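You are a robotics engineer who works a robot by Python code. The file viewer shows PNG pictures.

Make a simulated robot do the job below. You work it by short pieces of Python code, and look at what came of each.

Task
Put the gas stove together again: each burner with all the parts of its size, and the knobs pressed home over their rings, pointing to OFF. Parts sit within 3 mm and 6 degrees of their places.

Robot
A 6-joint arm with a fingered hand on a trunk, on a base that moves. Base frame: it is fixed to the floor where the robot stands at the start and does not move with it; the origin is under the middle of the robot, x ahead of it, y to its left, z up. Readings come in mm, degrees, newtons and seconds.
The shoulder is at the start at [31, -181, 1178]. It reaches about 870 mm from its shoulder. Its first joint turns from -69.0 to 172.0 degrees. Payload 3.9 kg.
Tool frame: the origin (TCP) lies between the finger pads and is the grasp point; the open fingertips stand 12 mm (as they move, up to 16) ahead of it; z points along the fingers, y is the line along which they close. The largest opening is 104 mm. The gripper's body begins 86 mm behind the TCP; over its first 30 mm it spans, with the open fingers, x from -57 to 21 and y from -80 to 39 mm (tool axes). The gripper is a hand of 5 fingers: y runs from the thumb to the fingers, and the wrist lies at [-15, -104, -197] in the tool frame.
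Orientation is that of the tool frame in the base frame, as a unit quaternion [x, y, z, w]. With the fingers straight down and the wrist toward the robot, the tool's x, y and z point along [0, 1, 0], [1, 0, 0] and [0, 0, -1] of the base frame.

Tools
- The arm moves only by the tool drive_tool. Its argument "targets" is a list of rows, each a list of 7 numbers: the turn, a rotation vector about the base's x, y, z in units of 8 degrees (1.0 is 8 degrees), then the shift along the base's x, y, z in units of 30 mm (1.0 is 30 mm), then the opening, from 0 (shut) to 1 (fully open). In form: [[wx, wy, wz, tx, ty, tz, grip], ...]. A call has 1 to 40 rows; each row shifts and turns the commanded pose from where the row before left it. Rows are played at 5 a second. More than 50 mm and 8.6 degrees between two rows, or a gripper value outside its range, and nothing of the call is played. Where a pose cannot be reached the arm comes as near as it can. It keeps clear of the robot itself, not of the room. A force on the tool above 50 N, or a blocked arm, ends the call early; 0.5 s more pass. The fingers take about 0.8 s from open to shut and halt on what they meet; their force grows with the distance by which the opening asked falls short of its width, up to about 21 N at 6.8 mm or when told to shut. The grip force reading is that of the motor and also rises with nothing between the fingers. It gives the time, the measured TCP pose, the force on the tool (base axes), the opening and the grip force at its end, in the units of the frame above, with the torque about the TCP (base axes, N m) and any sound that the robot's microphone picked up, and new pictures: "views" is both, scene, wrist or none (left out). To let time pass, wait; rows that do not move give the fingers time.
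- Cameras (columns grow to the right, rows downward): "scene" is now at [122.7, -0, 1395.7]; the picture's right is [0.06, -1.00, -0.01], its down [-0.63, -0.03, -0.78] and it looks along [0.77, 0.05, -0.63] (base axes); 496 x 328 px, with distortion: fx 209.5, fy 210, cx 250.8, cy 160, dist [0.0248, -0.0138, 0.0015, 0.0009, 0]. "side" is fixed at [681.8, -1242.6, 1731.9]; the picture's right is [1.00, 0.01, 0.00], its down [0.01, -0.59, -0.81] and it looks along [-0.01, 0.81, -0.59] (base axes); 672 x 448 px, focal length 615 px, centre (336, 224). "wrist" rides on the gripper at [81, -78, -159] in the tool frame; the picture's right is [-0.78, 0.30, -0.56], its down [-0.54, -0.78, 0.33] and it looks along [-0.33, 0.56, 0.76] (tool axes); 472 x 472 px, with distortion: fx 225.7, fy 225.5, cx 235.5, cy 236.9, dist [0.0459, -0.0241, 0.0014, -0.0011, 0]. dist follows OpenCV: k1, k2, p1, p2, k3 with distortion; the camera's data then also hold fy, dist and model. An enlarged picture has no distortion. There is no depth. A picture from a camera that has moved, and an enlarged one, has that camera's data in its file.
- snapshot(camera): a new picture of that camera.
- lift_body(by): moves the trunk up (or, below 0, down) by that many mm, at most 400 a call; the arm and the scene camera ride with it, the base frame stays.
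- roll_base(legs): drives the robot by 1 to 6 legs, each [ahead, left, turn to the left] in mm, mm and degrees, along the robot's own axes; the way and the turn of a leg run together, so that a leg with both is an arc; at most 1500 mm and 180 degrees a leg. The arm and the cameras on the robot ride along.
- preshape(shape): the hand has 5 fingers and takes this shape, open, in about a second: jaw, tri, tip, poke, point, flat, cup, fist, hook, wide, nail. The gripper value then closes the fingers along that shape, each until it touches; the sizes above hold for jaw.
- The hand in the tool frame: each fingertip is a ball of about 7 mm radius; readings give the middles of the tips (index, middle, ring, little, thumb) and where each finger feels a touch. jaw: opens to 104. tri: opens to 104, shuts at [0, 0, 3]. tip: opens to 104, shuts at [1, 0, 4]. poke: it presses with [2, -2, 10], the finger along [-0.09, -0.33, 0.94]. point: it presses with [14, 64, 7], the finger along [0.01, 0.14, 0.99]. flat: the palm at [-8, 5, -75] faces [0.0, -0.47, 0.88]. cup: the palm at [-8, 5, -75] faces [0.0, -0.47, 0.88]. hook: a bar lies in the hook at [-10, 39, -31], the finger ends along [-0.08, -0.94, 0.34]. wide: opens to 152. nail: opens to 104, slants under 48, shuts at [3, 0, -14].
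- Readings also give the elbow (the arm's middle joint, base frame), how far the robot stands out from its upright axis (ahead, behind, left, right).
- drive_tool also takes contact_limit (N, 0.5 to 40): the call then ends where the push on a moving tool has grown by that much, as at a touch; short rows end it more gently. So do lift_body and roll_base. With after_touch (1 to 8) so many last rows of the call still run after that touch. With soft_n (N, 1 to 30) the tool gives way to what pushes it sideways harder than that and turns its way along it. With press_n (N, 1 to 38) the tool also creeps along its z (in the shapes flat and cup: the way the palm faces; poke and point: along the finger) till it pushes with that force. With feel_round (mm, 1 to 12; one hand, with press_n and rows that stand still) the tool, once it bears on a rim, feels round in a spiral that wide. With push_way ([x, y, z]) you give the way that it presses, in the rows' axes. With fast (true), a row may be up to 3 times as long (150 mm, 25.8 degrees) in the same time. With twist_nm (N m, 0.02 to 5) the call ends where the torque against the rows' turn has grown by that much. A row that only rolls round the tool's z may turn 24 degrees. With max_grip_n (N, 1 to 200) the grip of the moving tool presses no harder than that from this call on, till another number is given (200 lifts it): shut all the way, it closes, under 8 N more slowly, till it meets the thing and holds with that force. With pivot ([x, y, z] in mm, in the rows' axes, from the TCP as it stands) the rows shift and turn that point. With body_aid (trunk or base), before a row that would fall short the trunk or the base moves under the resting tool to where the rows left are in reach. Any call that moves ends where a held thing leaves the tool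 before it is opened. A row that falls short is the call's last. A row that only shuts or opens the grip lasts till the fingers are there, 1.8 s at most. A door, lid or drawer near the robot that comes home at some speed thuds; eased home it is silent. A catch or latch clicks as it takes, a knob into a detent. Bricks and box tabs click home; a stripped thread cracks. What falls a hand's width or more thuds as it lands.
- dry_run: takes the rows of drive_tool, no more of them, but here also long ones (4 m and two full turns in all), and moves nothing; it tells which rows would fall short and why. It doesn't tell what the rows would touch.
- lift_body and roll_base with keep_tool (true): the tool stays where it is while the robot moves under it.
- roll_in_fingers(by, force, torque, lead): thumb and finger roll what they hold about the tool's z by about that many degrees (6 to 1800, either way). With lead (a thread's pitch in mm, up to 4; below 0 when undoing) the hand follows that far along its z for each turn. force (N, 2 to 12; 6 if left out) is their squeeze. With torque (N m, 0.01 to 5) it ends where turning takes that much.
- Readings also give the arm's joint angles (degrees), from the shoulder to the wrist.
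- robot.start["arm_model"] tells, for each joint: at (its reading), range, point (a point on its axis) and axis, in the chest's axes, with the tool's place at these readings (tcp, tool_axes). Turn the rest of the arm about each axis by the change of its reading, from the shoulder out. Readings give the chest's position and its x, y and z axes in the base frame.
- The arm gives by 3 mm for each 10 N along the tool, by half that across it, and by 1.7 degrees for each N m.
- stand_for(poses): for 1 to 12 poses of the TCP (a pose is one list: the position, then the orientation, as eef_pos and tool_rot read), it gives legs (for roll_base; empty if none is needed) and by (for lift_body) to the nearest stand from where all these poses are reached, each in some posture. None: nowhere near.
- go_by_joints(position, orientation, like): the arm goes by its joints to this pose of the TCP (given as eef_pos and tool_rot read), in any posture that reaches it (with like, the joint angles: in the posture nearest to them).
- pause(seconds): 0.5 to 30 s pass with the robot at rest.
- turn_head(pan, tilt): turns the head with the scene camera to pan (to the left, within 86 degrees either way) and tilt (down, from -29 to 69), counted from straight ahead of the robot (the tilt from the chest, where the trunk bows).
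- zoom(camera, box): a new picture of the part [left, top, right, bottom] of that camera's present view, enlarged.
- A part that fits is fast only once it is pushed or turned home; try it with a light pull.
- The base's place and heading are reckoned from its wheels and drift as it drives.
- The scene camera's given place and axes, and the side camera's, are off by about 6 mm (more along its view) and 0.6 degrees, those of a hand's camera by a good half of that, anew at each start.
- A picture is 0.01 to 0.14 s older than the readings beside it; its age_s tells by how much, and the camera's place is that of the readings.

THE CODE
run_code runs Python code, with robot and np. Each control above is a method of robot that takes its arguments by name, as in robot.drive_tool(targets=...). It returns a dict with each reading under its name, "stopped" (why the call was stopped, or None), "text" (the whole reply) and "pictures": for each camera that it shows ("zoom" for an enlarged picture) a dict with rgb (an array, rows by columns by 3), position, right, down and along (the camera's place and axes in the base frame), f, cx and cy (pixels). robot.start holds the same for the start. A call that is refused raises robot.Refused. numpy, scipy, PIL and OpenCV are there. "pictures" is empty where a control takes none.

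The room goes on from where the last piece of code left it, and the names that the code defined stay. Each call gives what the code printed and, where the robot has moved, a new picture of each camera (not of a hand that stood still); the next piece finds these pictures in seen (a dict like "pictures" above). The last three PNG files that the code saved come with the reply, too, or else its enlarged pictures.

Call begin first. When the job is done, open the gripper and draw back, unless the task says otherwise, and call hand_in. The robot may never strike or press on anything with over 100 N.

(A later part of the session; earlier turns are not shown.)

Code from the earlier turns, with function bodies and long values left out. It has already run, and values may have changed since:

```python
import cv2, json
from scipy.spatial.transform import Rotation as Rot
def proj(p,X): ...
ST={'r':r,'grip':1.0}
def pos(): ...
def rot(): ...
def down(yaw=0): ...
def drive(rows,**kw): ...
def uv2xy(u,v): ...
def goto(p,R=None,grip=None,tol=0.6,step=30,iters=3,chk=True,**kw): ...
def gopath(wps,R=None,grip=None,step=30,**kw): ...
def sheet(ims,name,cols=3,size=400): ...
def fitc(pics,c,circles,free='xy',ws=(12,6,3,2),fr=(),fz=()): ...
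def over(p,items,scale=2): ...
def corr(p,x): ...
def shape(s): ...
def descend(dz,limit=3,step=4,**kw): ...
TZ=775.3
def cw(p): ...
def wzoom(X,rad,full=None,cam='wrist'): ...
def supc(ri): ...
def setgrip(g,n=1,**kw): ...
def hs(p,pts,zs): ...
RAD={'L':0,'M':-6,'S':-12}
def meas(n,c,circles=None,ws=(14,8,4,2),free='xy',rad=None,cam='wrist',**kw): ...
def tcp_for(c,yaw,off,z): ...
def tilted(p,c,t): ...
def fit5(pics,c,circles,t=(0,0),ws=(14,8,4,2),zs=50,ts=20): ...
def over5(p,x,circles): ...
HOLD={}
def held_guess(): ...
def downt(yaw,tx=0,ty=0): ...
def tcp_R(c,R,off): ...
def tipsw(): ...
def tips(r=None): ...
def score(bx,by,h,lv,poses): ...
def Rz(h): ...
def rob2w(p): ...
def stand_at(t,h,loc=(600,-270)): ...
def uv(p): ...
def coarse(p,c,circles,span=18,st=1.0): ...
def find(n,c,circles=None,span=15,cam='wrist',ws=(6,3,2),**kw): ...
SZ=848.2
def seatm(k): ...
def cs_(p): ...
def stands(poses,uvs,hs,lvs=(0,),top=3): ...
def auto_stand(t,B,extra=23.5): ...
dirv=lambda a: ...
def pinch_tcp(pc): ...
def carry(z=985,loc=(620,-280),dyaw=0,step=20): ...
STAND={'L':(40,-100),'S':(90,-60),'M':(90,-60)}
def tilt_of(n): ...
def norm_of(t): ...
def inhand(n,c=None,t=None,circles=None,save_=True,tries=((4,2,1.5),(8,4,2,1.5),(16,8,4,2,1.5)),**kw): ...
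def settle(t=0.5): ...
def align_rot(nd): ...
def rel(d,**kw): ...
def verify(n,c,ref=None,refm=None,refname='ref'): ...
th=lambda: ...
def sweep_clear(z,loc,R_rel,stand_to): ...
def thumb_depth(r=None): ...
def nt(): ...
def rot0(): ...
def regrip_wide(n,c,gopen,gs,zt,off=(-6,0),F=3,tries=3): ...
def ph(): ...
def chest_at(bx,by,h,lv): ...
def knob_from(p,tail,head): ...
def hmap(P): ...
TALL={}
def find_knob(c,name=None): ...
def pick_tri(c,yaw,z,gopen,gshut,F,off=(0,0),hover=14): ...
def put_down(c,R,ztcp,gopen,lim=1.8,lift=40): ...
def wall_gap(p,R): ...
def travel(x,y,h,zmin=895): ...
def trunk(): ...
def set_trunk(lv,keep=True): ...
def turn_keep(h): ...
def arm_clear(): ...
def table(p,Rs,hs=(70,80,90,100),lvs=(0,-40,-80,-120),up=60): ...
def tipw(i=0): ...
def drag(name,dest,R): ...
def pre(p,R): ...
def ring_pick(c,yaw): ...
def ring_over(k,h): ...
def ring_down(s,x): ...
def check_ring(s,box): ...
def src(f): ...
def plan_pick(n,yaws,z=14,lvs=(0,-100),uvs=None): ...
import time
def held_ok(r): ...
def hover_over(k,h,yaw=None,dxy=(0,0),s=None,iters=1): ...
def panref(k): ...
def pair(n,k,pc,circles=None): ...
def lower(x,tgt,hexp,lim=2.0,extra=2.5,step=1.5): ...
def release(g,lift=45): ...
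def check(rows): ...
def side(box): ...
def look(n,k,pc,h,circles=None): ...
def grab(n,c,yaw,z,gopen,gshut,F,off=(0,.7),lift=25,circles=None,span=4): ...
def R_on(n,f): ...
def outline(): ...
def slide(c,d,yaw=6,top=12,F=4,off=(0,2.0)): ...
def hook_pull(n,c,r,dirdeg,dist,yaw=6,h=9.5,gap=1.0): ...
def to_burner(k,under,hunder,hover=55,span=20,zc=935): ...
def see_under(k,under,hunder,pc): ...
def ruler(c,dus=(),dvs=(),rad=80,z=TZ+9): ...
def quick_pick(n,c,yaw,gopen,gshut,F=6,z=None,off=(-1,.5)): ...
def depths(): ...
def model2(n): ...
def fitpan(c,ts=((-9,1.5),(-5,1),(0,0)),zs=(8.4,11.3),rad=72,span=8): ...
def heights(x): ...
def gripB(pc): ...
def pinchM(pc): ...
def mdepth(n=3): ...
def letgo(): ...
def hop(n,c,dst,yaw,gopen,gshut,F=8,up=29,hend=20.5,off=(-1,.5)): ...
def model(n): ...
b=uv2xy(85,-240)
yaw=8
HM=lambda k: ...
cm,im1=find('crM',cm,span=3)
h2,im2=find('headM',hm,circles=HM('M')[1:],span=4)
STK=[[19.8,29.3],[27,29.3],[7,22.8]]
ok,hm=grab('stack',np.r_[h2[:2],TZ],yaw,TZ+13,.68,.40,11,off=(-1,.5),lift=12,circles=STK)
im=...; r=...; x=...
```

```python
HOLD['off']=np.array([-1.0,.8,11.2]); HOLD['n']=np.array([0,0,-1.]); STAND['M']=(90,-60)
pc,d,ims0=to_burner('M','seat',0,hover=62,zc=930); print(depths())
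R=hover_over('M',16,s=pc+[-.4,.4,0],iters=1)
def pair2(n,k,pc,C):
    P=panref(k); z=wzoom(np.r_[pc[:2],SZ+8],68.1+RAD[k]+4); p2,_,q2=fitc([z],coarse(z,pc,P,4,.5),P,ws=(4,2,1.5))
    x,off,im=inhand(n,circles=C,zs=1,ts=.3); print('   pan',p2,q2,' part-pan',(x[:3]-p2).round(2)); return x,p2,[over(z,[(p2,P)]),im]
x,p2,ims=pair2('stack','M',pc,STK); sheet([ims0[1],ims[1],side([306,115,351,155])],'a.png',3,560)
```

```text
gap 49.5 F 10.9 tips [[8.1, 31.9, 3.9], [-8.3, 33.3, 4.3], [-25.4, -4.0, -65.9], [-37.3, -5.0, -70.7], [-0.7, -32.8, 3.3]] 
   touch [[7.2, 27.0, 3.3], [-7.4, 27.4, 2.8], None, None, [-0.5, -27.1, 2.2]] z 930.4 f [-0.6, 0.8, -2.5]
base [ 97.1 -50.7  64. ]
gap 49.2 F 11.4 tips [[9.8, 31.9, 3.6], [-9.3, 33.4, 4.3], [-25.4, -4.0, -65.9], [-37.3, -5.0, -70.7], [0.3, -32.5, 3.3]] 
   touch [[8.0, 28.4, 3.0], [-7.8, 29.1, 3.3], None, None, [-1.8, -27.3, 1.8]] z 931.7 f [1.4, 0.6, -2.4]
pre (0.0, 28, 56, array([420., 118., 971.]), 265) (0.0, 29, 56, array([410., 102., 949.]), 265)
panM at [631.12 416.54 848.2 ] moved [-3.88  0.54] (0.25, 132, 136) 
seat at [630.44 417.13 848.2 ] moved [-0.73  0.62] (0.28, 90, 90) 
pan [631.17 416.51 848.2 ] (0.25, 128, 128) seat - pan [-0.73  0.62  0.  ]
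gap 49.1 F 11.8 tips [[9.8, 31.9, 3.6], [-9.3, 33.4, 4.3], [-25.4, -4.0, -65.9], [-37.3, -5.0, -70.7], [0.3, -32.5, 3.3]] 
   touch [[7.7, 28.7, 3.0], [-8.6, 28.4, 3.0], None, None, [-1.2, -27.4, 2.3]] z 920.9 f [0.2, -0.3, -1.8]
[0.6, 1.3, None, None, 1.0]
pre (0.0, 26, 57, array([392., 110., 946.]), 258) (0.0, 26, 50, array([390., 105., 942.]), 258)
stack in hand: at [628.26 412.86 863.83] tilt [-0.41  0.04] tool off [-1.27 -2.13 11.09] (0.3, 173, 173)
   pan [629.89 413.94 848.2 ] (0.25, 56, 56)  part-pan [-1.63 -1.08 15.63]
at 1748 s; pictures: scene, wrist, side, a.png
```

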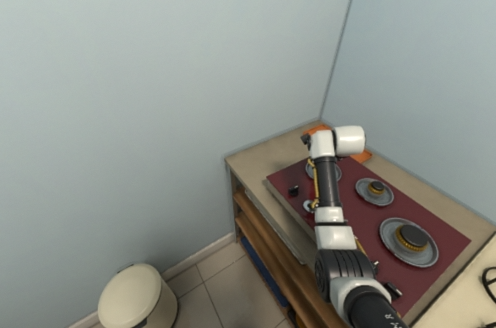

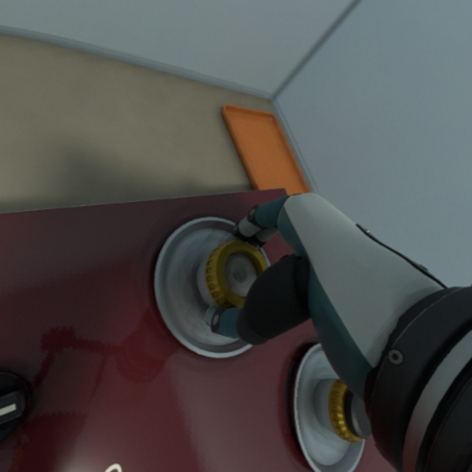

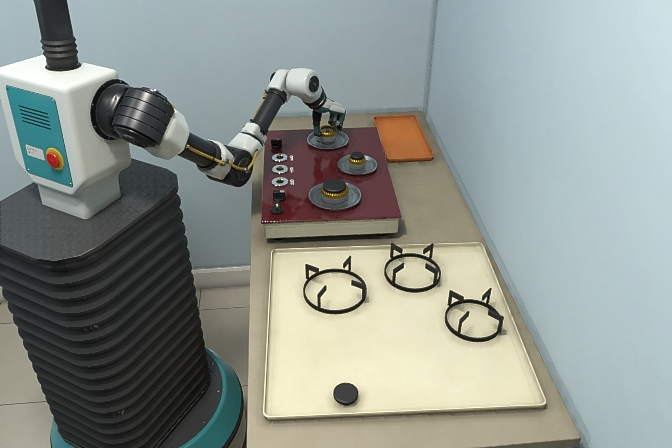

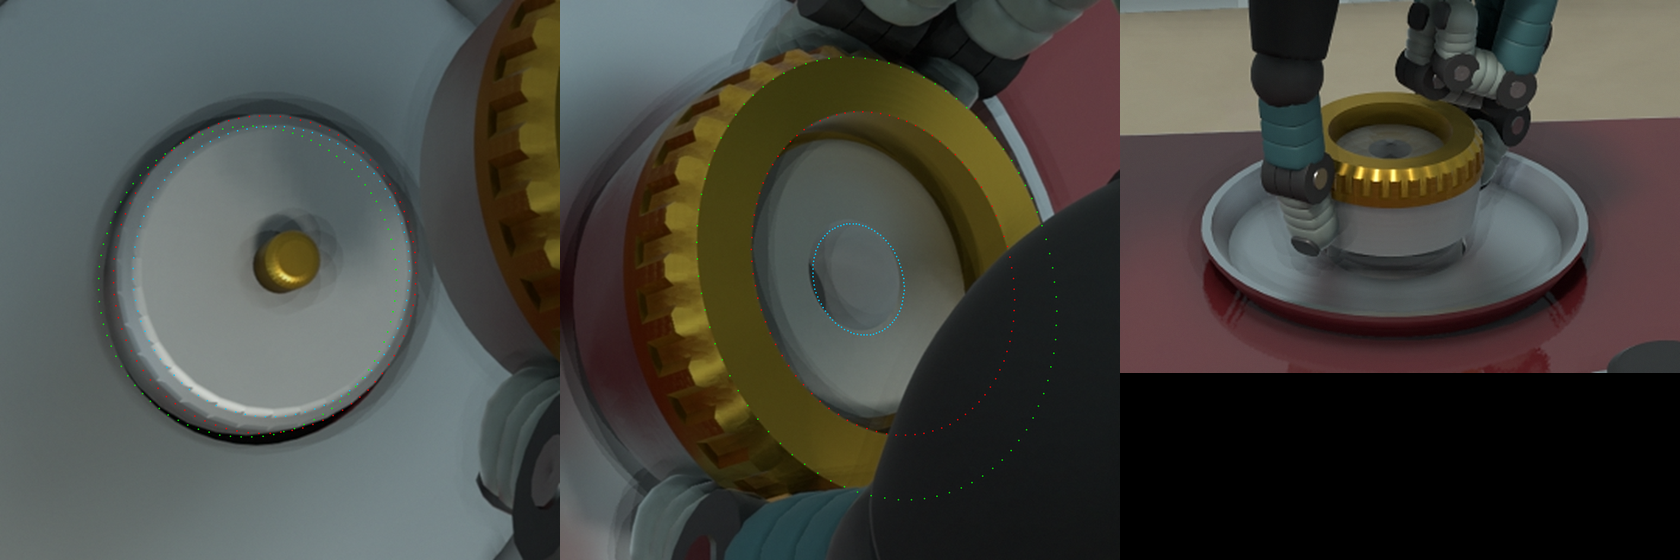

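```python
h=lower(x,x[:3]+[.9,1.7,0],2,lim=2.5)
if h>4.5:
    f=np.array(ST['r']['mean force']); z0=pos()[2]-h; s_=f[:2]/max(np.linalg.norm(f[:2]),1)*.8; rel([s_[0],s_[1],0]); r=descend(h+1,3,1.2); settle(); h=pos()[2]-z0; print(h,ST['r']['mean force'])
x,p2,ims=pair2('stack','M',pc,STK); sheet([ims[1],side([306,118,351,158])],'a.png',2,650)
```

```text
foot over stove 5.1 (expected 2.0) touch [1.67, 0.19, -1.31]
gap 49.2 F 11.1 tips [[9.4, 33.3, 4.0], [-8.7, 33.2, 4.5], [-25.4, -4.0, -65.9], [-37.3, -5.0, -70.7], [0.4, -33.2, 2.5]] 
   touch [[8.5, 27.8, 2.8], [-8.9, 29.4, 2.8], None, None, [-1.7, -27.1, 1.6]] z 864.4 f [2.6, 0.1, -1.1]
5.127424844245979 [0.61, -0.46, -1.47]
stack in hand: at [630.19 416.04 853.39] tilt [0.08 0.33] tool off [-1.16 -0.66 11.01] (0.27, 144, 147)
   pan [631.64 414.67 848.2 ] (0.24, 49, 49)  part-pan [-1.45  1.36  5.19]
at 1754 s; pictures: scene, wrist, side, a.png
```

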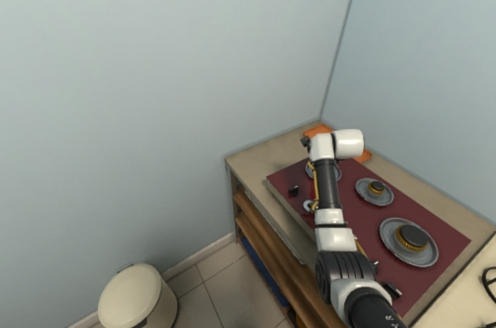

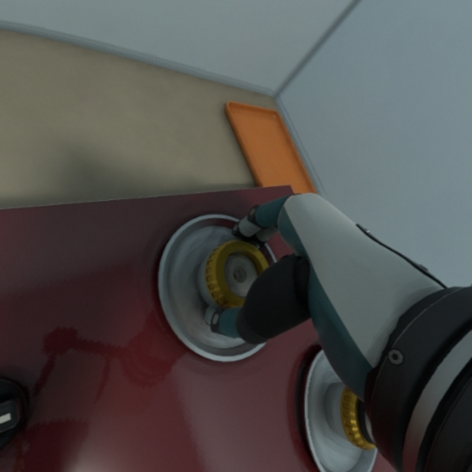

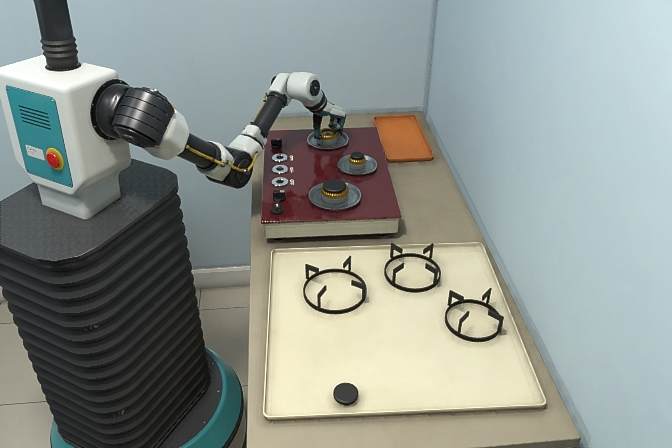

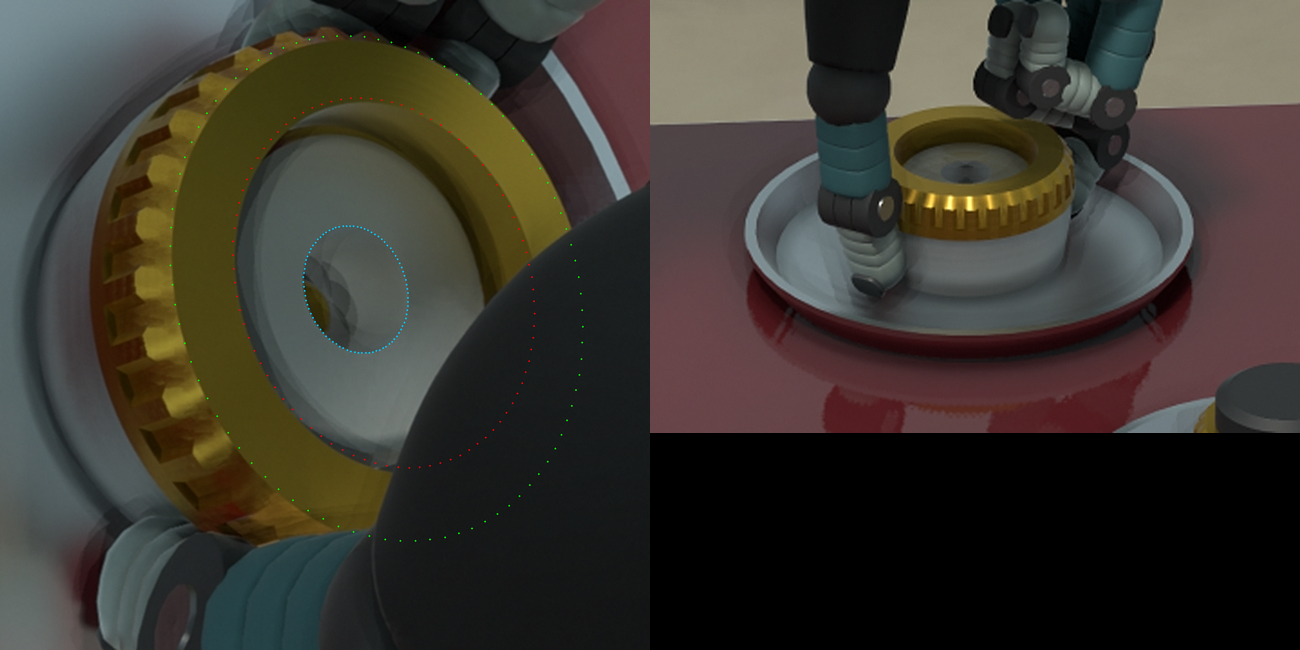

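```python
release(.68,65); goto(np.r_[pc[:2]+[18,-5],SZ+105],rot(),iters=1); settle()
x,p2,ims=look('crM','M',pc,21); h2,im2=find('headM',np.r_[p2[:2],x[2]-18],circles=HM('M')[1:],span=3); print('head-pan',h2-p2)
sheet([ims[1],side([306,118,351,158])],'a.png',2,650)
```

```text
crM in hand: at [630.77 416.55 870.92] tilt [ 0.04 -0.32] tool off [16.15 -6.43 80.66] (0.24, 248, 248)
   pan [631.76 415.87 849.17] (0.25, 169, 169)  part-pan [-0.99  0.68 21.75]
headM at [630.6  417.26 852.92] moved [-1.17  1.39] (0.5, 212, 237) 
head-pan [-1.17  1.39  3.75]
at 1760 s; pictures: scene, wrist, side, a.png
```

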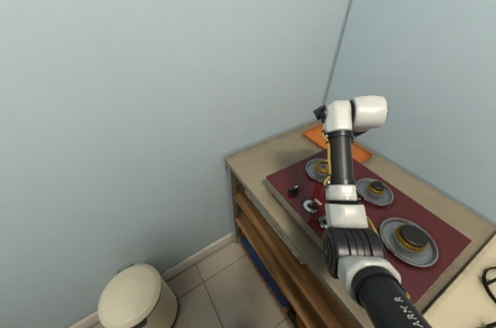

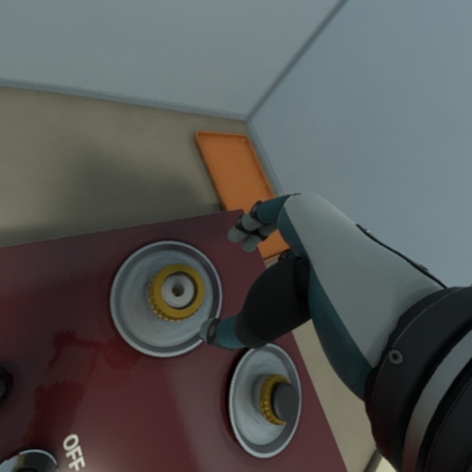

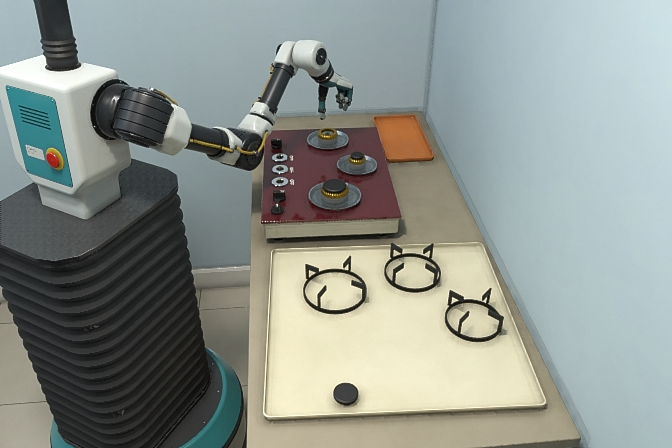

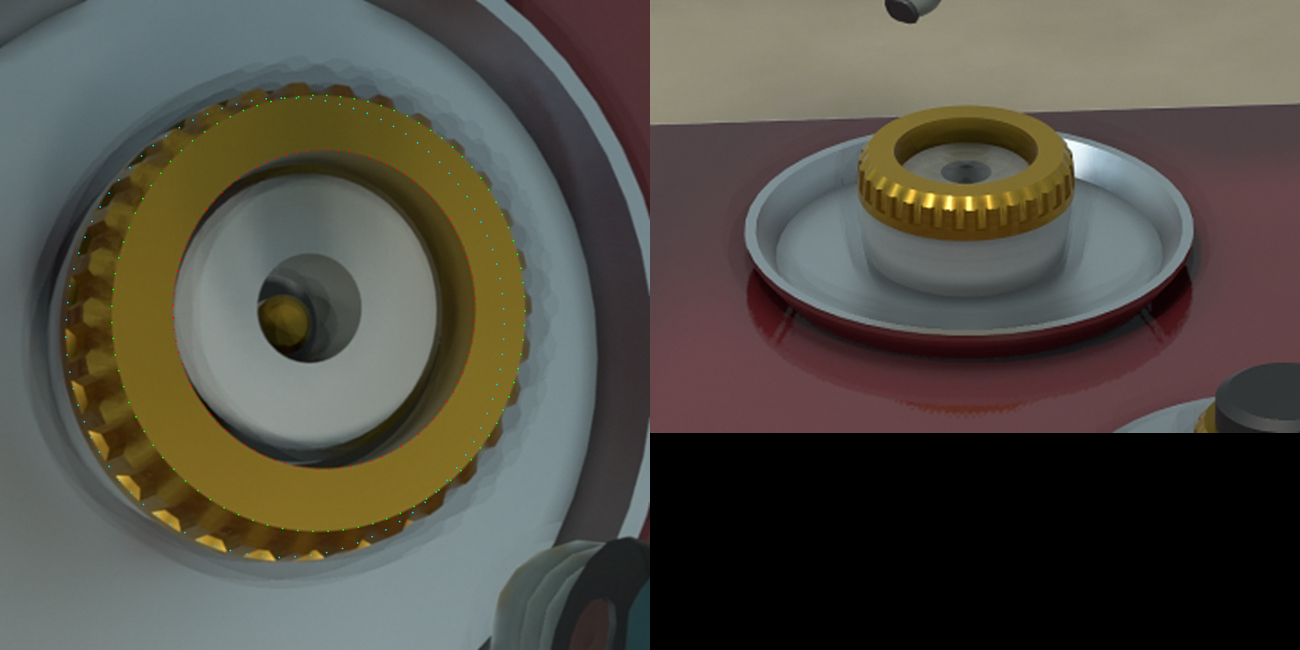

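```python
TALL.update({'M':45}); carry(z=985); setgrip(.56,2)
c=np.array([695,-458,TZ]); yaw=8
o=stands([(c+[0,0,10],down(yaw)),(c+[0,0,110],down(yaw))],[(u,v) for u in (0,50) for v in (-320,-240)],range(0,26,4),lvs=(0,),top=2)
_,u,v,h,lv,_i=o[0]; b=uv2xy(u,v); travel(b[0],b[1],h)
goto(c+[0,0,90],down(yaw),iters=1); settle(); c,im=find('capM',c,span=15)
ok,c=grab('capM',c,yaw,TZ+10.2,.56,.30,7,off=(-1,.7),lift=10)
if ok: print(mdepth(3))
```

```text
(31.5, 0, -240, 24, 0, [([18.0, 36.0, 90.0, 26.0, -68.0, 17.0], 96), ([23.0, 44.0, 99.0, 32.0, -80.0, 21.0], 183)])
   (31.3, 50, -240, 20, 0, [([13.0, 33.0, 99.0, 24.0, -71.0, 18.0], 93), ([19.0, 41.0, 109.0, 31.0, -84.0, 23.0], 180)])
base [  29.6 -231.9   24.7]
capM at [ 694.67 -459.4   775.3 ] moved [-0.33 -1.4 ] (0.3, 111, 133) 
pre (0.0, 49, 98, array([ 289., -551.,  936.]), 344)
capM at [ 695.34 -459.92  775.3 ] moved [ 0.67 -0.52] (0.34, 105, 115) 
gap 43.8 F 7.0 tips [[8.0, 28.1, 2.9], [-8.8, 29.3, 3.8], [-24.9, -4.9, -65.5], [-37.1, -5.8, -71.1], [0.3, -28.6, 2.9]] 
   touch [[6.9, 22.8, 3.3], [-8.3, 25.9, 7.2], None, None, [2.3, -24.9, 5.2]] z 785.9 f [-0.9, -0.2, 3.9]
   mean [0.14, 0.44, 4.28] tips over foot [7.89 6.88 7.57]
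NOT HELD WELL
at 1779 s; pictures: scene, wrist, side, a.png
```

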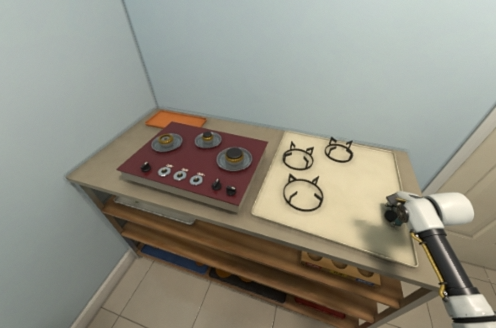

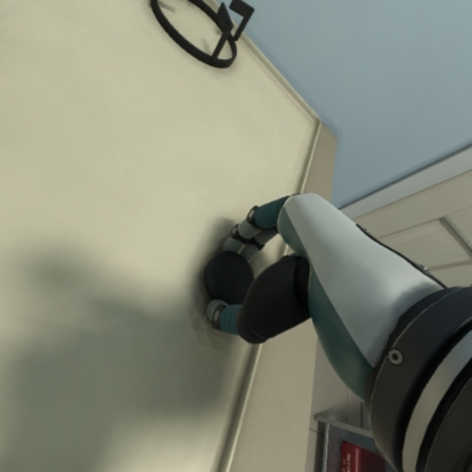

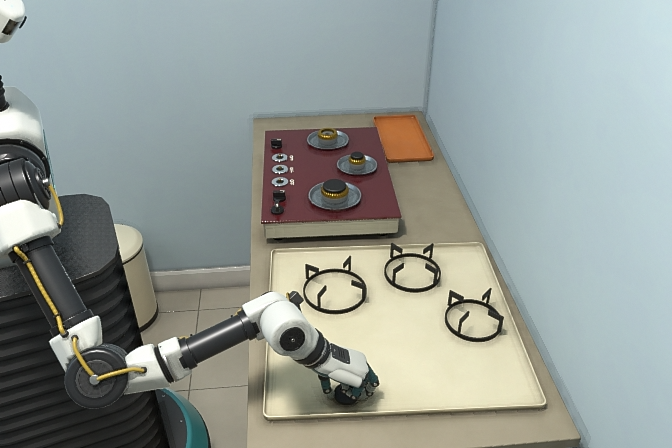

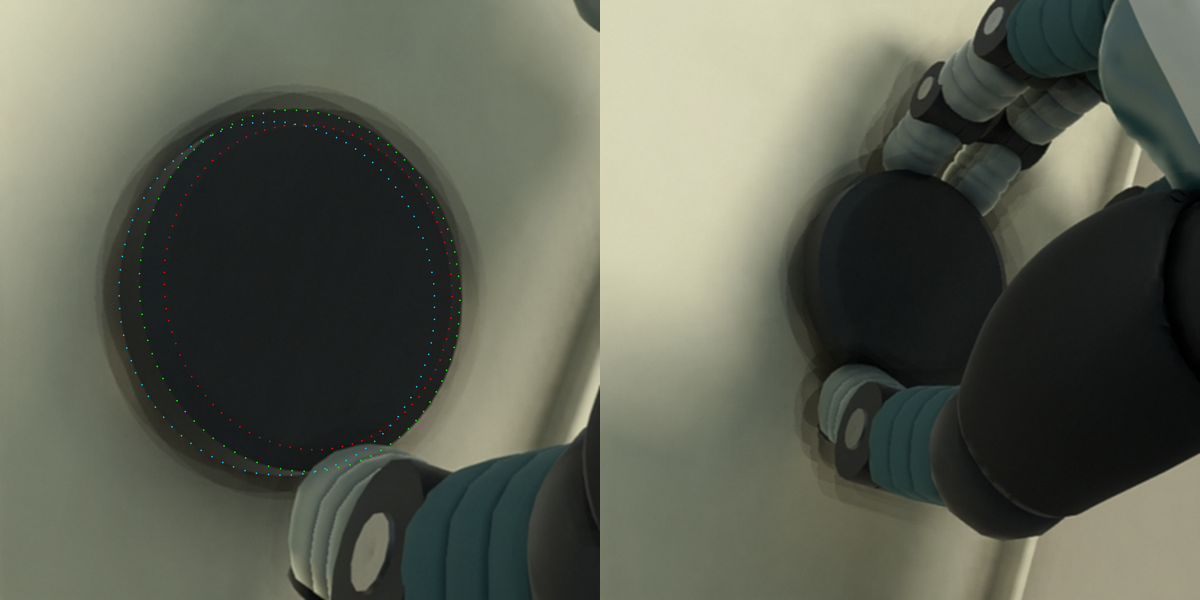

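```python
HOLD['off']=np.array([-1.0,.8,11.]); HOLD['n']=np.array([0,0,-1.])
rel([0,0,11],step=4); D=mdepth(3); print(D,ST['r']['mean force'])
if nt()==3 and D.min()>-1.0:
    pc,d,ims0=to_burner('M','cr',21.4,hover=42,zc=928); print(depths())
    R=hover_over('M',37,s=pc+d,iters=1)
    x,p2,ims=pair('capM','M',pc); print('want',d,depths()); sheet([ims0[1],ims[1],side([308,114,348,149])],'a.png',3,560)
```

```text
[0.2 1.3 0.1] [-0.19, 0.01, -1.17]
gap 42.5 F 7.4 tips [[9.3, 27.3, 4.2], [-7.1, 29.9, 2.7], [-24.9, -4.9, -65.5], [-37.1, -5.8, -71.1], [1.3, -28.0, 2.8]] 
   touch [[7.1, 23.3, 4.2], [-7.5, 24.8, 2.6], None, None, [1.5, -22.2, 2.7]] z 929.0 f [0.1, 0.6, -0.9]
base [ 97.7 -50.5  64.4]
gap 42.1 F 7.0 tips [[9.3, 27.3, 4.2], [-7.1, 29.9, 2.7], [-24.9, -4.9, -65.5], [-37.1, -5.8, -71.1], [1.3, -28.0, 2.8]] 
   touch [[7.3, 22.3, 3.6], [-6.9, 24.4, 3.6], None, None, [0.8, -22.1, 3.6]] z 929.5 f [-0.6, 0.5, -1.0]
pre (0.0, 28, 58, array([420., 117., 973.]), 265) (0.0, 30, 57, array([411., 101., 951.]), 265)
panM at [634.48 411.65 848.2 ] moved [-0.52 -4.35] (0.59, 86, 104) 
cr at [633.89 412.29 869.6 ] moved [-0.59  0.58] (0.31, 114, 114) 
pan [634.48 411.71 848.2 ] (0.31, 74, 74) cr - pan [-0.59  0.58  0.  ]
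gap 41.3 F 6.6 tips [[7.8, 27.7, 4.0], [-9.1, 29.1, 3.9], [-24.9, -4.9, -65.5], [-37.1, -5.8, -71.1], [-0.7, -27.9, 2.8]] 
   touch [[6.2, 22.7, 4.1], [-6.1, 24.2, 4.0], None, None, [0.5, -21.7, 2.7]] z 922.2 f [-0.4, 0.2, -1.5]
[-0.1, -0.1, None, None, 0.1]
pre (0.0, 27, 66, array([400., 111., 952.]), 262) (0.0, 27, 49, array([394., 101., 940.]), 262)
capM in hand: at [631.11 414.52 885.2 ] tilt [0.72 2.2 ] tool off [-0.34  1.59 11.3 ] (0.31, 105, 105)
   pan [633.11 412.06 848.2 ] (0.26, 68, 68)  part-pan [-2.01  2.46 37.  ]
want [-0.59  0.58  0.  ] [0.2, 0.4, None, None, -0.5]
at 1796 s; pictures: scene, wrist, side, a.png
```

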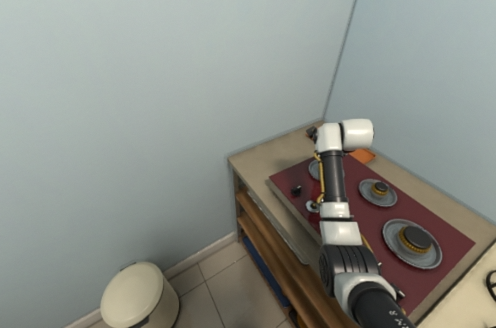

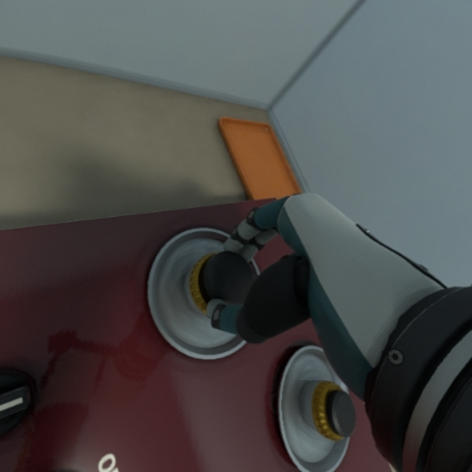

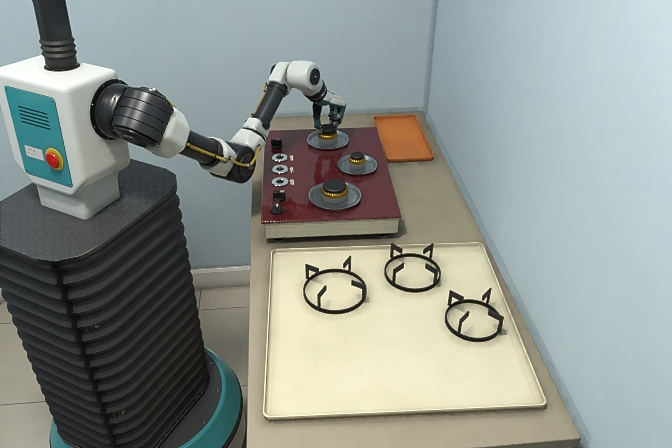

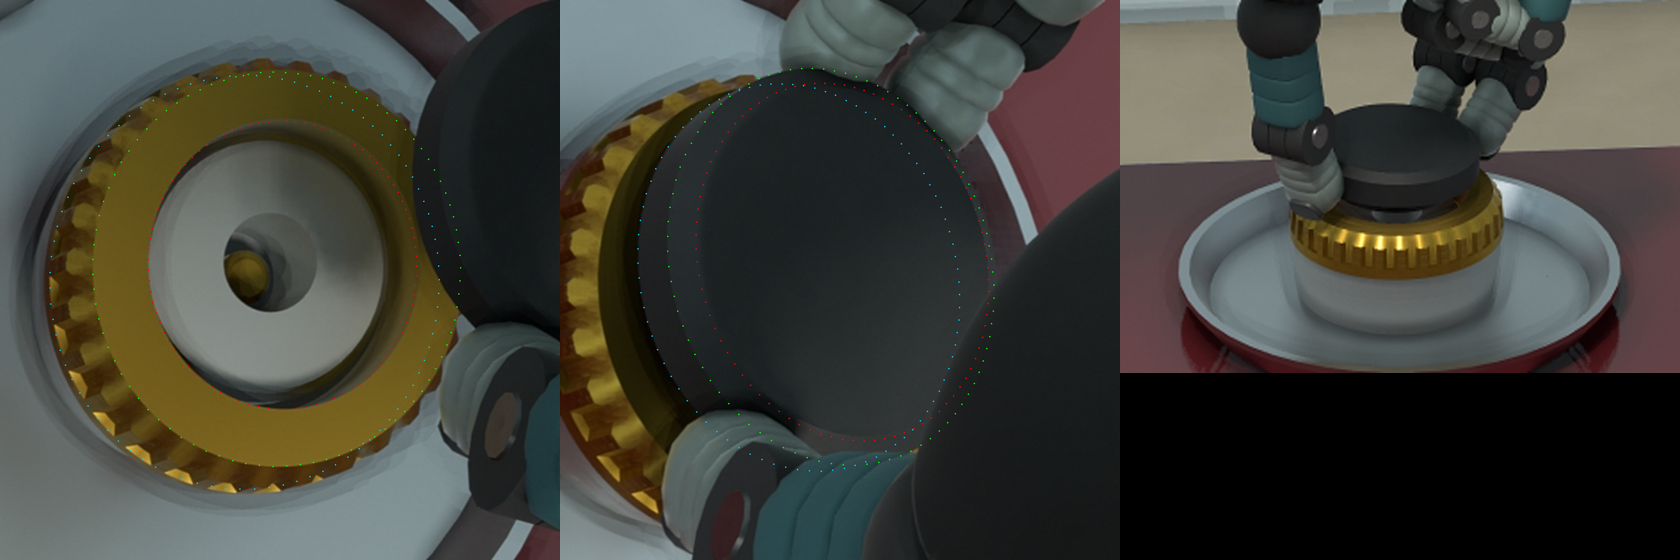

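```python
h=lower(x,x[:3]+[0,-2.2,0],29.5,lim=2.5)
x,p2,ims=pair('capM','M',pc); sheet(ims[1:]+[side([308,114,348,149])],'a.png',2,700)
```

```text
foot over stove 31.8 (expected 29.5) touch [0.65, 0.8, -0.49]
gap 42.2 F 7.1 tips [[7.8, 27.7, 4.0], [-7.2, 30.3, 4.3], [-24.9, -4.9, -65.5], [-37.1, -5.8, -71.1], [0.7, -27.7, 3.4]] 
   touch [[7.1, 22.9, 4.0], [-6.8, 26.6, 7.1], None, None, [0.8, -21.8, 3.6]] z 891.3 f [-0.1, -0.1, -0.8]
capM in hand: at [632.4  413.78 879.95] tilt [2.68 2.9 ] tool off [-0.67  1.96 11.34] (0.26, 80, 80)
   pan [632.79 411.92 848.2 ] (0.22, 91, 91)  part-pan [-0.4   1.86 31.75]
at 1798 s; pictures: scene, wrist, side, a.png
```

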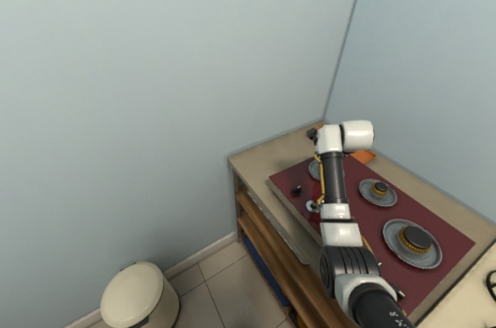

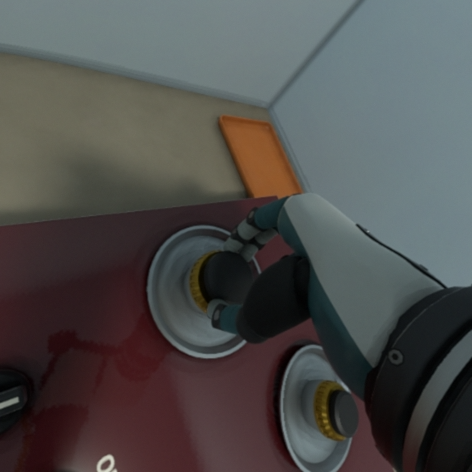

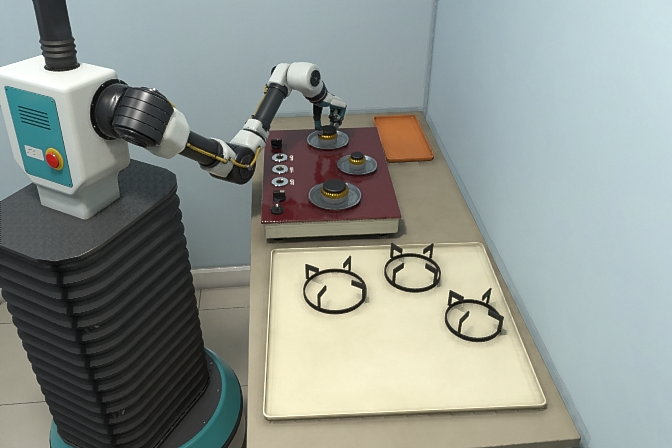

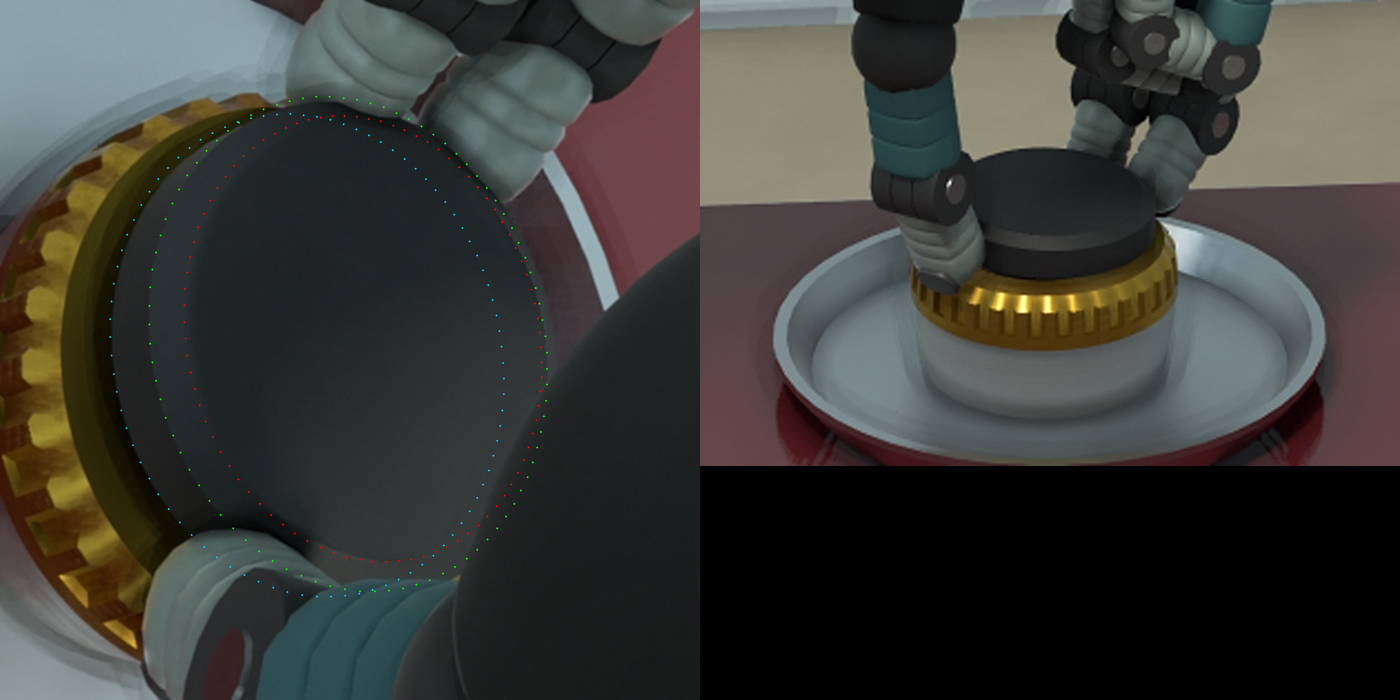

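```python
rel([-.8,-.4,0]); settle()
drive([[0,0,0,0,0,0,g] for g in (.40,.43,.46,.50,.54,.57,.57)]); rel([0,0,45],step=8); settle()
goto(np.r_[pc[:2]+[18,-5],SZ+105],rot(),iters=1); settle()
x,p2,ims=look('capM','M',pc,29); sheet([ims[1],side([308,114,348,149])],'a.png',2,650)
```

```text
capM in hand: at [632.98 412.44 879.74] tilt [ 0.16 -0.52] tool off [18.49 -8.36 73.73] (0.18, 134, 134)
   pan [634.57 411.7  850.2 ] (0.26, 169, 169)  part-pan [-1.59  0.74 29.53]
at 1805 s; pictures: scene, wrist, side, a.png
```

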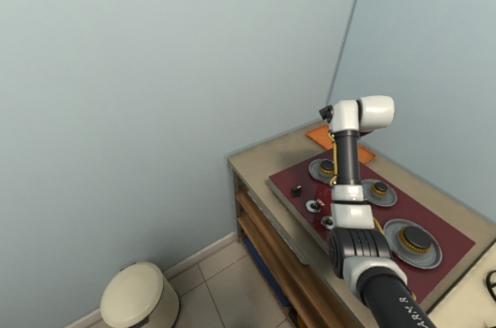

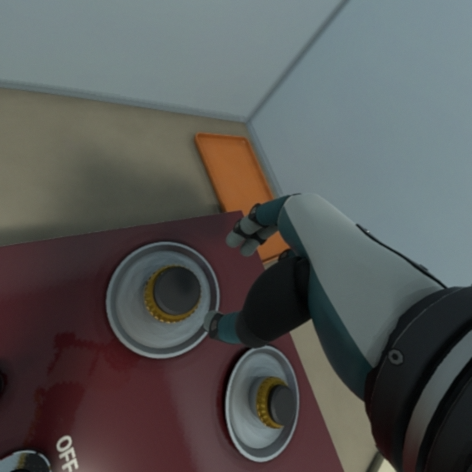

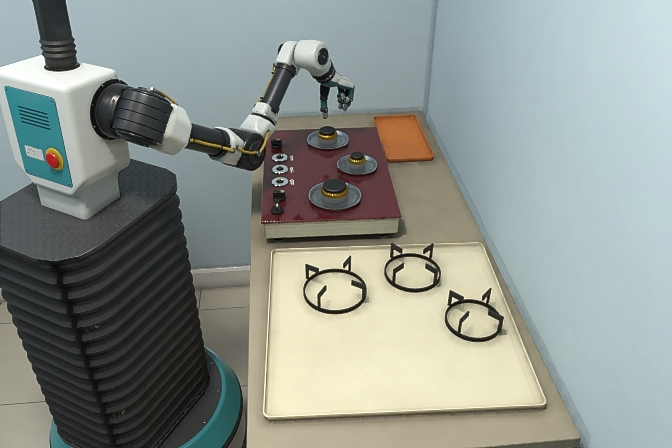

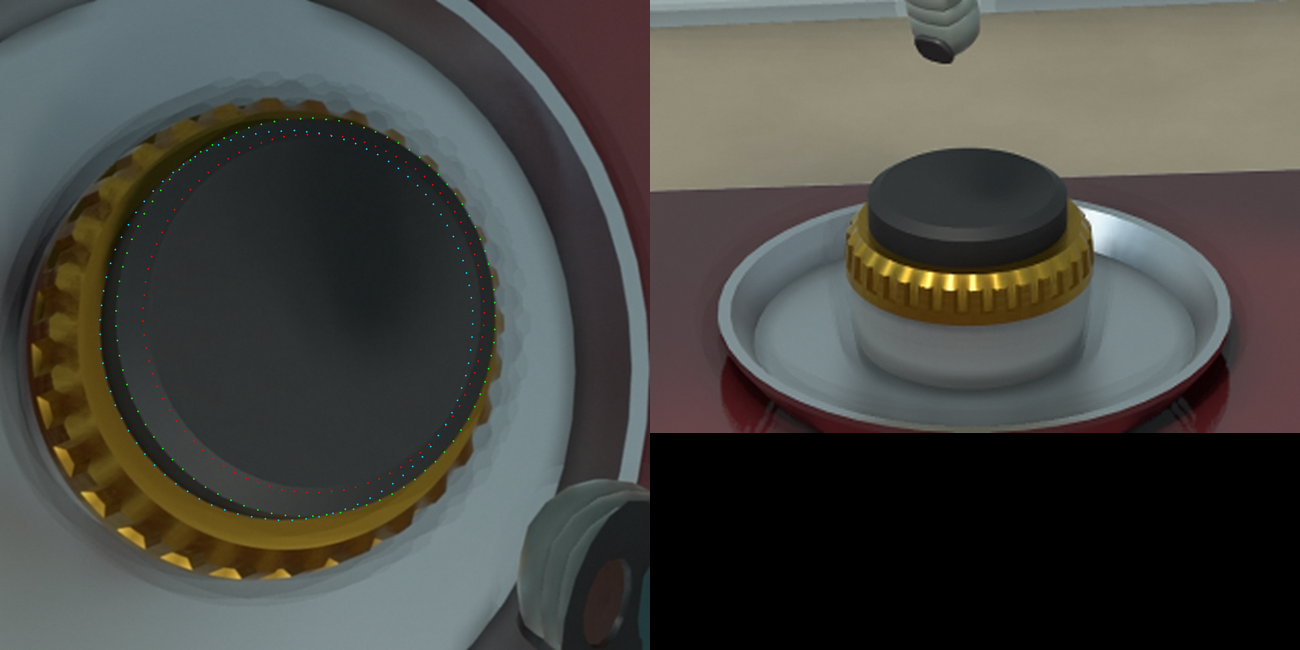

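```python
carry(z=985); setgrip(.3,2)
su=np.array([668,-160,TZ])
o=stands([(su+[0,0,45],down(y)) for y in (-35,10,55)]+[(su+[0,0,130],down(10))],[(u,v) for u in (-60,-20,20) for v in (-220,-140,-60)],range(8,40,4),lvs=(0,),top=2)
_,u,v,h,lv,_i=o[0]; b=uv2xy(u,v); travel(b[0],b[1],h)
goto(su+[40,-50,150],down(10),iters=1); settle()
su,im=find('supL',su,circles=supc(69.2),span=14); ZA=wzoom(su+[0,0,22],90)
sheet([im,ZA,side([298,250,374,322])],'a.png',3,620)
```

```text
(28.6, -60, -60, 24, 0, [([45.0, 7.0, 63.0, -24.0, -82.0, 54.0], 128), ([38.0, 17.0, 76.0, 9.0, -74.0, 10.0], 125), ([47.0, 25.0, 64.0, 43.0, -80.0, -40.0], 126), ([44.0, 18.0, 83.0, 10.0, -86.0, 10.0], 198)])
   (28.0, -60, -60, 28, 0, [([41.0, 12.0, 68.0, -21.0, -84.0, 56.0], 126), ([34.0, 23.0, 81.0, 13.0, -75.0, 14.0], 125), ([41.0, 31.0, 69.0, 48.0, -79.0, -37.0], 124), ([40.0, 25.0, 87.0, 15.0, -87.0, 14.0], 197)])
base [-59.4 -62.9  23.8]
supL at [ 665.49 -169.87  775.3 ] moved [-2.51 -9.87] (0.27, 109, 115)
at 1815 s; pictures: scene, wrist, side, a.png
```

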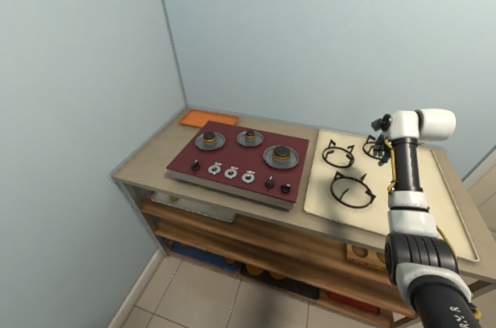

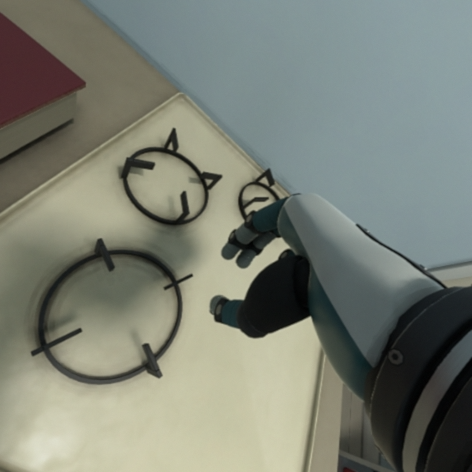

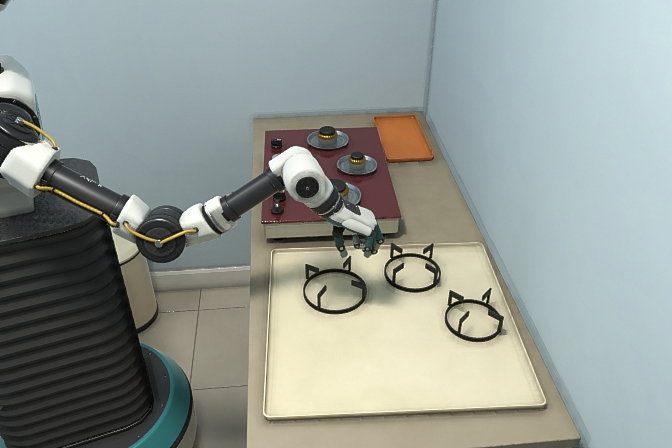

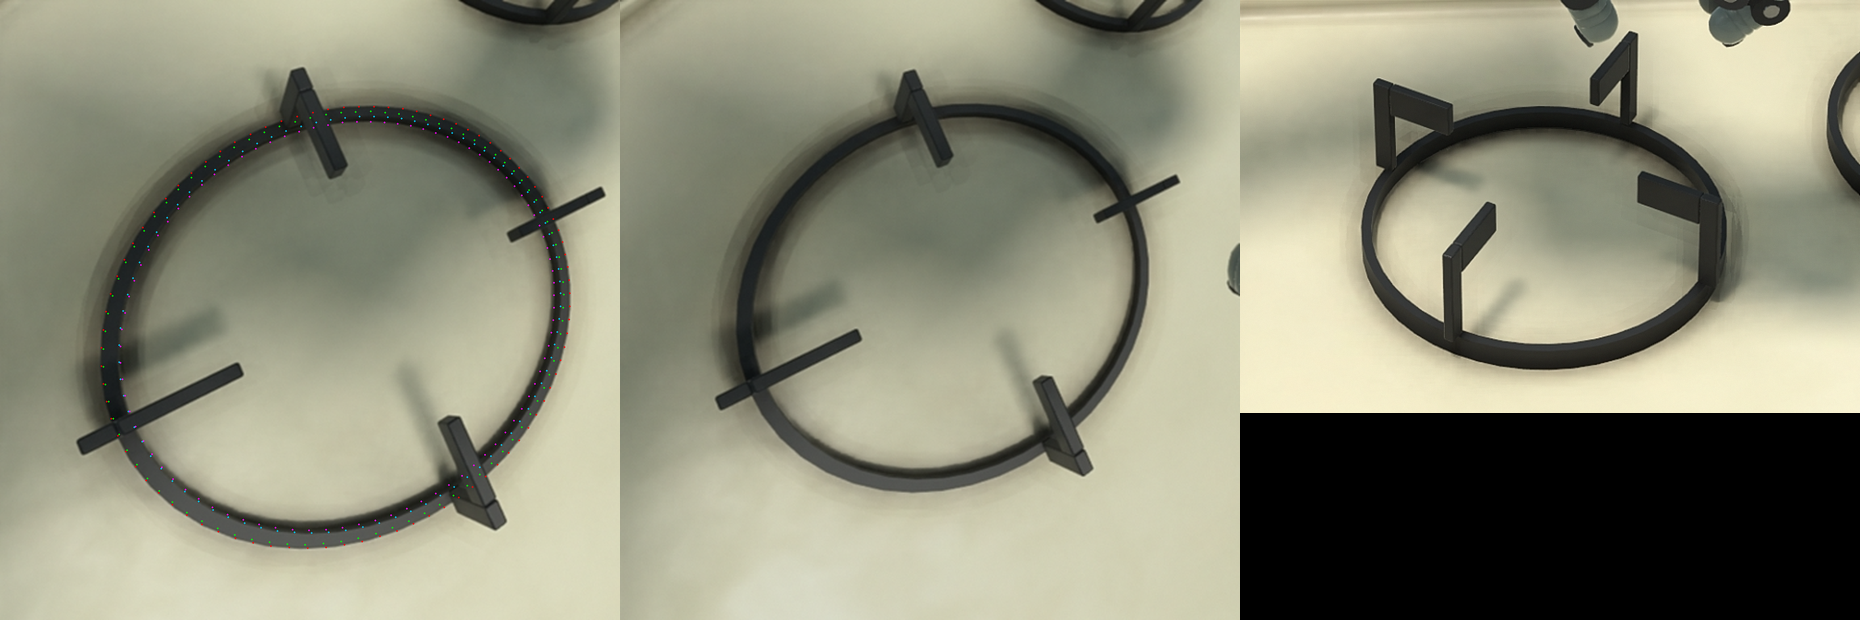

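```python
from scipy.optimize import minimize
SUPP=dict(ri=69.2,ro=73.3,hr=8.,p0=67.5,p1=77.5,H=47.,rb=42.5,hb=33.,t=4.)
def sup_solids(P,d=0):
    a=np.linspace(0,2*np.pi,41); S=[]
    for i in range(40):
        S.append([[r*np.cos(b),r*np.sin(b),z] for r in (P['ri']+d,P['ro']+d) for b in a[i:i+2] for z in (0,P['hr'])])
    for k in range(4):
        M=Rz(90*k).as_matrix()
        S.append((np.array([[r,s*P['t']/2,z] for r in (P['p0']+d,P['p1']+d) for s in (-1,1) for z in (P.get('hp',0),P['H'])])@M.T).tolist())
        S.append((np.array([[r,s*P['t']/2,z] for r in (P['rb']+d,P['p0']+d) for s in (-1,1) for z in (P['hb'],P['H'])])@M.T).tolist())
    return np.array(S)
def sup_R(x): return Rot.from_rotvec(np.radians([x[3],x[4],0]))*Rz(x[5])
def sup_mask(z,x,S,ss=2):
    W=x[:3]+sup_R(x).apply(S.reshape(-1,3)); U=((proj(z,W)+.5)*ss-.5).reshape(len(S),8,2)
    h,w=z['rgb'].shape[:2]; m=np.zeros((h*ss,w*ss),np.uint8)
    for u in U: cv2.fillConvexPoly(m,cv2.convexHull(np.round(u*16).astype(np.int32)),255,cv2.LINE_8,4)
    m=cv2.resize(m,(w,h),interpolation=cv2.INTER_AREA).astype(np.float32)/255
    return m
def dark(z,th=(70,105)):
    a=np.asarray(z['rgb'],np.float32); v=a.max(2); return np.clip((th[1]-v)/(th[1]-th[0]),0,1)
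def sup_fit(zs,x0,P,d=0,free=(0,1,5),fp=(),sig=(5,2,1),th=(70,105),wts=None):
    x0=np.array(x0,float); P=dict(P); Ds=[dark(z,th) for z in zs]; v=np.r_[x0[list(free)],[P[k] for k in fp]]
    def un(v):
        x=x0.copy(); x[list(free)]=v[:len(free)]; Q=dict(P); Q.update(zip(fp,v[len(free):])); return x,Q
    for s in sig:
        Db=[cv2.GaussianBlur(D,(0,0),s)[::2,::2] for D in Ds]
        def f(v):
            x,Q=un(v); S=sup_solids(Q,d)
            return np.concatenate([((cv2.GaussianBlur(sup_mask(z,x,S),(0,0),s)[::2,::2]-D)*(1 if wts is None else wts[i][::2,::2])).ravel() for i,(z,D) in enumerate(zip(zs,Db))])
        for it in range(6):
            r=f(v); J=np.array([(f(v+np.eye(len(v))[i]*.4)-f(v-np.eye(len(v))[i]*.4))/.8 for i in range(len(v))]).T
            dv=-np.linalg.solve(J.T@J+1e-2*np.eye(len(v)),J.T@r); dv*=min(1,4/max(abs(dv).max(),1e-9)); v=v+dv
            if abs(dv).max()<.05: break
    x,Q=un(v); return x,Q,float((f(v)**2).sum())
def sup_over(z,x,P,d=0):
    m=sup_mask(z,x,sup_solids(P,d)); I=cv2.resize(np.asarray(z['rgb']).copy(),None,fx=2,fy=2,interpolation=cv2.INTER_CUBIC); mm=(cv2.resize(m,None,fx=2,fy=2)>.5).astype(np.uint8)
    cs,_=cv2.findContours(mm,cv2.RETR_LIST,cv2.CHAIN_APPROX_NONE); cv2.drawContours(I,cs,-1,(255,0,0),1); return I
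def sup_find(z,c,d,P=None,**kw):
    P=P or SUPP; S=sup_solids(P,d); D=cv2.GaussianBlur(dark(z,kw.get('th',(70,105))),(0,0),3)
    a=min(np.arange(-45,45,3),key=lambda a:((cv2.GaussianBlur(sup_mask(z,np.r_[c,0,0,a],S,1),(0,0),3)-D)**2).sum())
    return sup_fit([z],np.r_[c,0,0,a],P,d,**kw)
goto(su+[-20,-70,95],down(40),iters=1); settle(); ZB=wzoom(su+[0,0,22],90)
t0=time.time(); ims=[]
for z in (ZA,ZB):
    x,Q,e=sup_find(z,su,0); x,Q,e=sup_fit([z],x,SUPP,0,fp=('ri','ro','hr','p0','p1','H','rb','hb','t'),sig=(2,1)); print(x,{k:round(v,1) for k,v in Q.items()},e); ims.append(sup_over(z,x,Q))
print(time.time()-t0); sheet(ims,'a.png',2,900)
```

```text
[ 665.03 -169.28  775.3     0.      0.    -27.47] {'ri': 66.7, 'ro': 73.4, 'hr': 9.1, 'p0': 62.6, 'p1': 76.6, 'H': 51.8, 'rb': 42.5, 'hb': 38.7, 't': 3.8} 1626.398193359375
[ 666.38 -167.39  775.3     0.      0.    -27.56] {'ri': 65.7, 'ro': 78.6, 'hr': 0.5, 'p0': 67.9, 'p1': 78.5, 'H': 48.4, 'rb': 43.4, 'hb': 35.6, 't': 4.2} 6532.5556640625
1.5138061046600342
at 1818 s; pictures: scene, wrist, side, a.png
```

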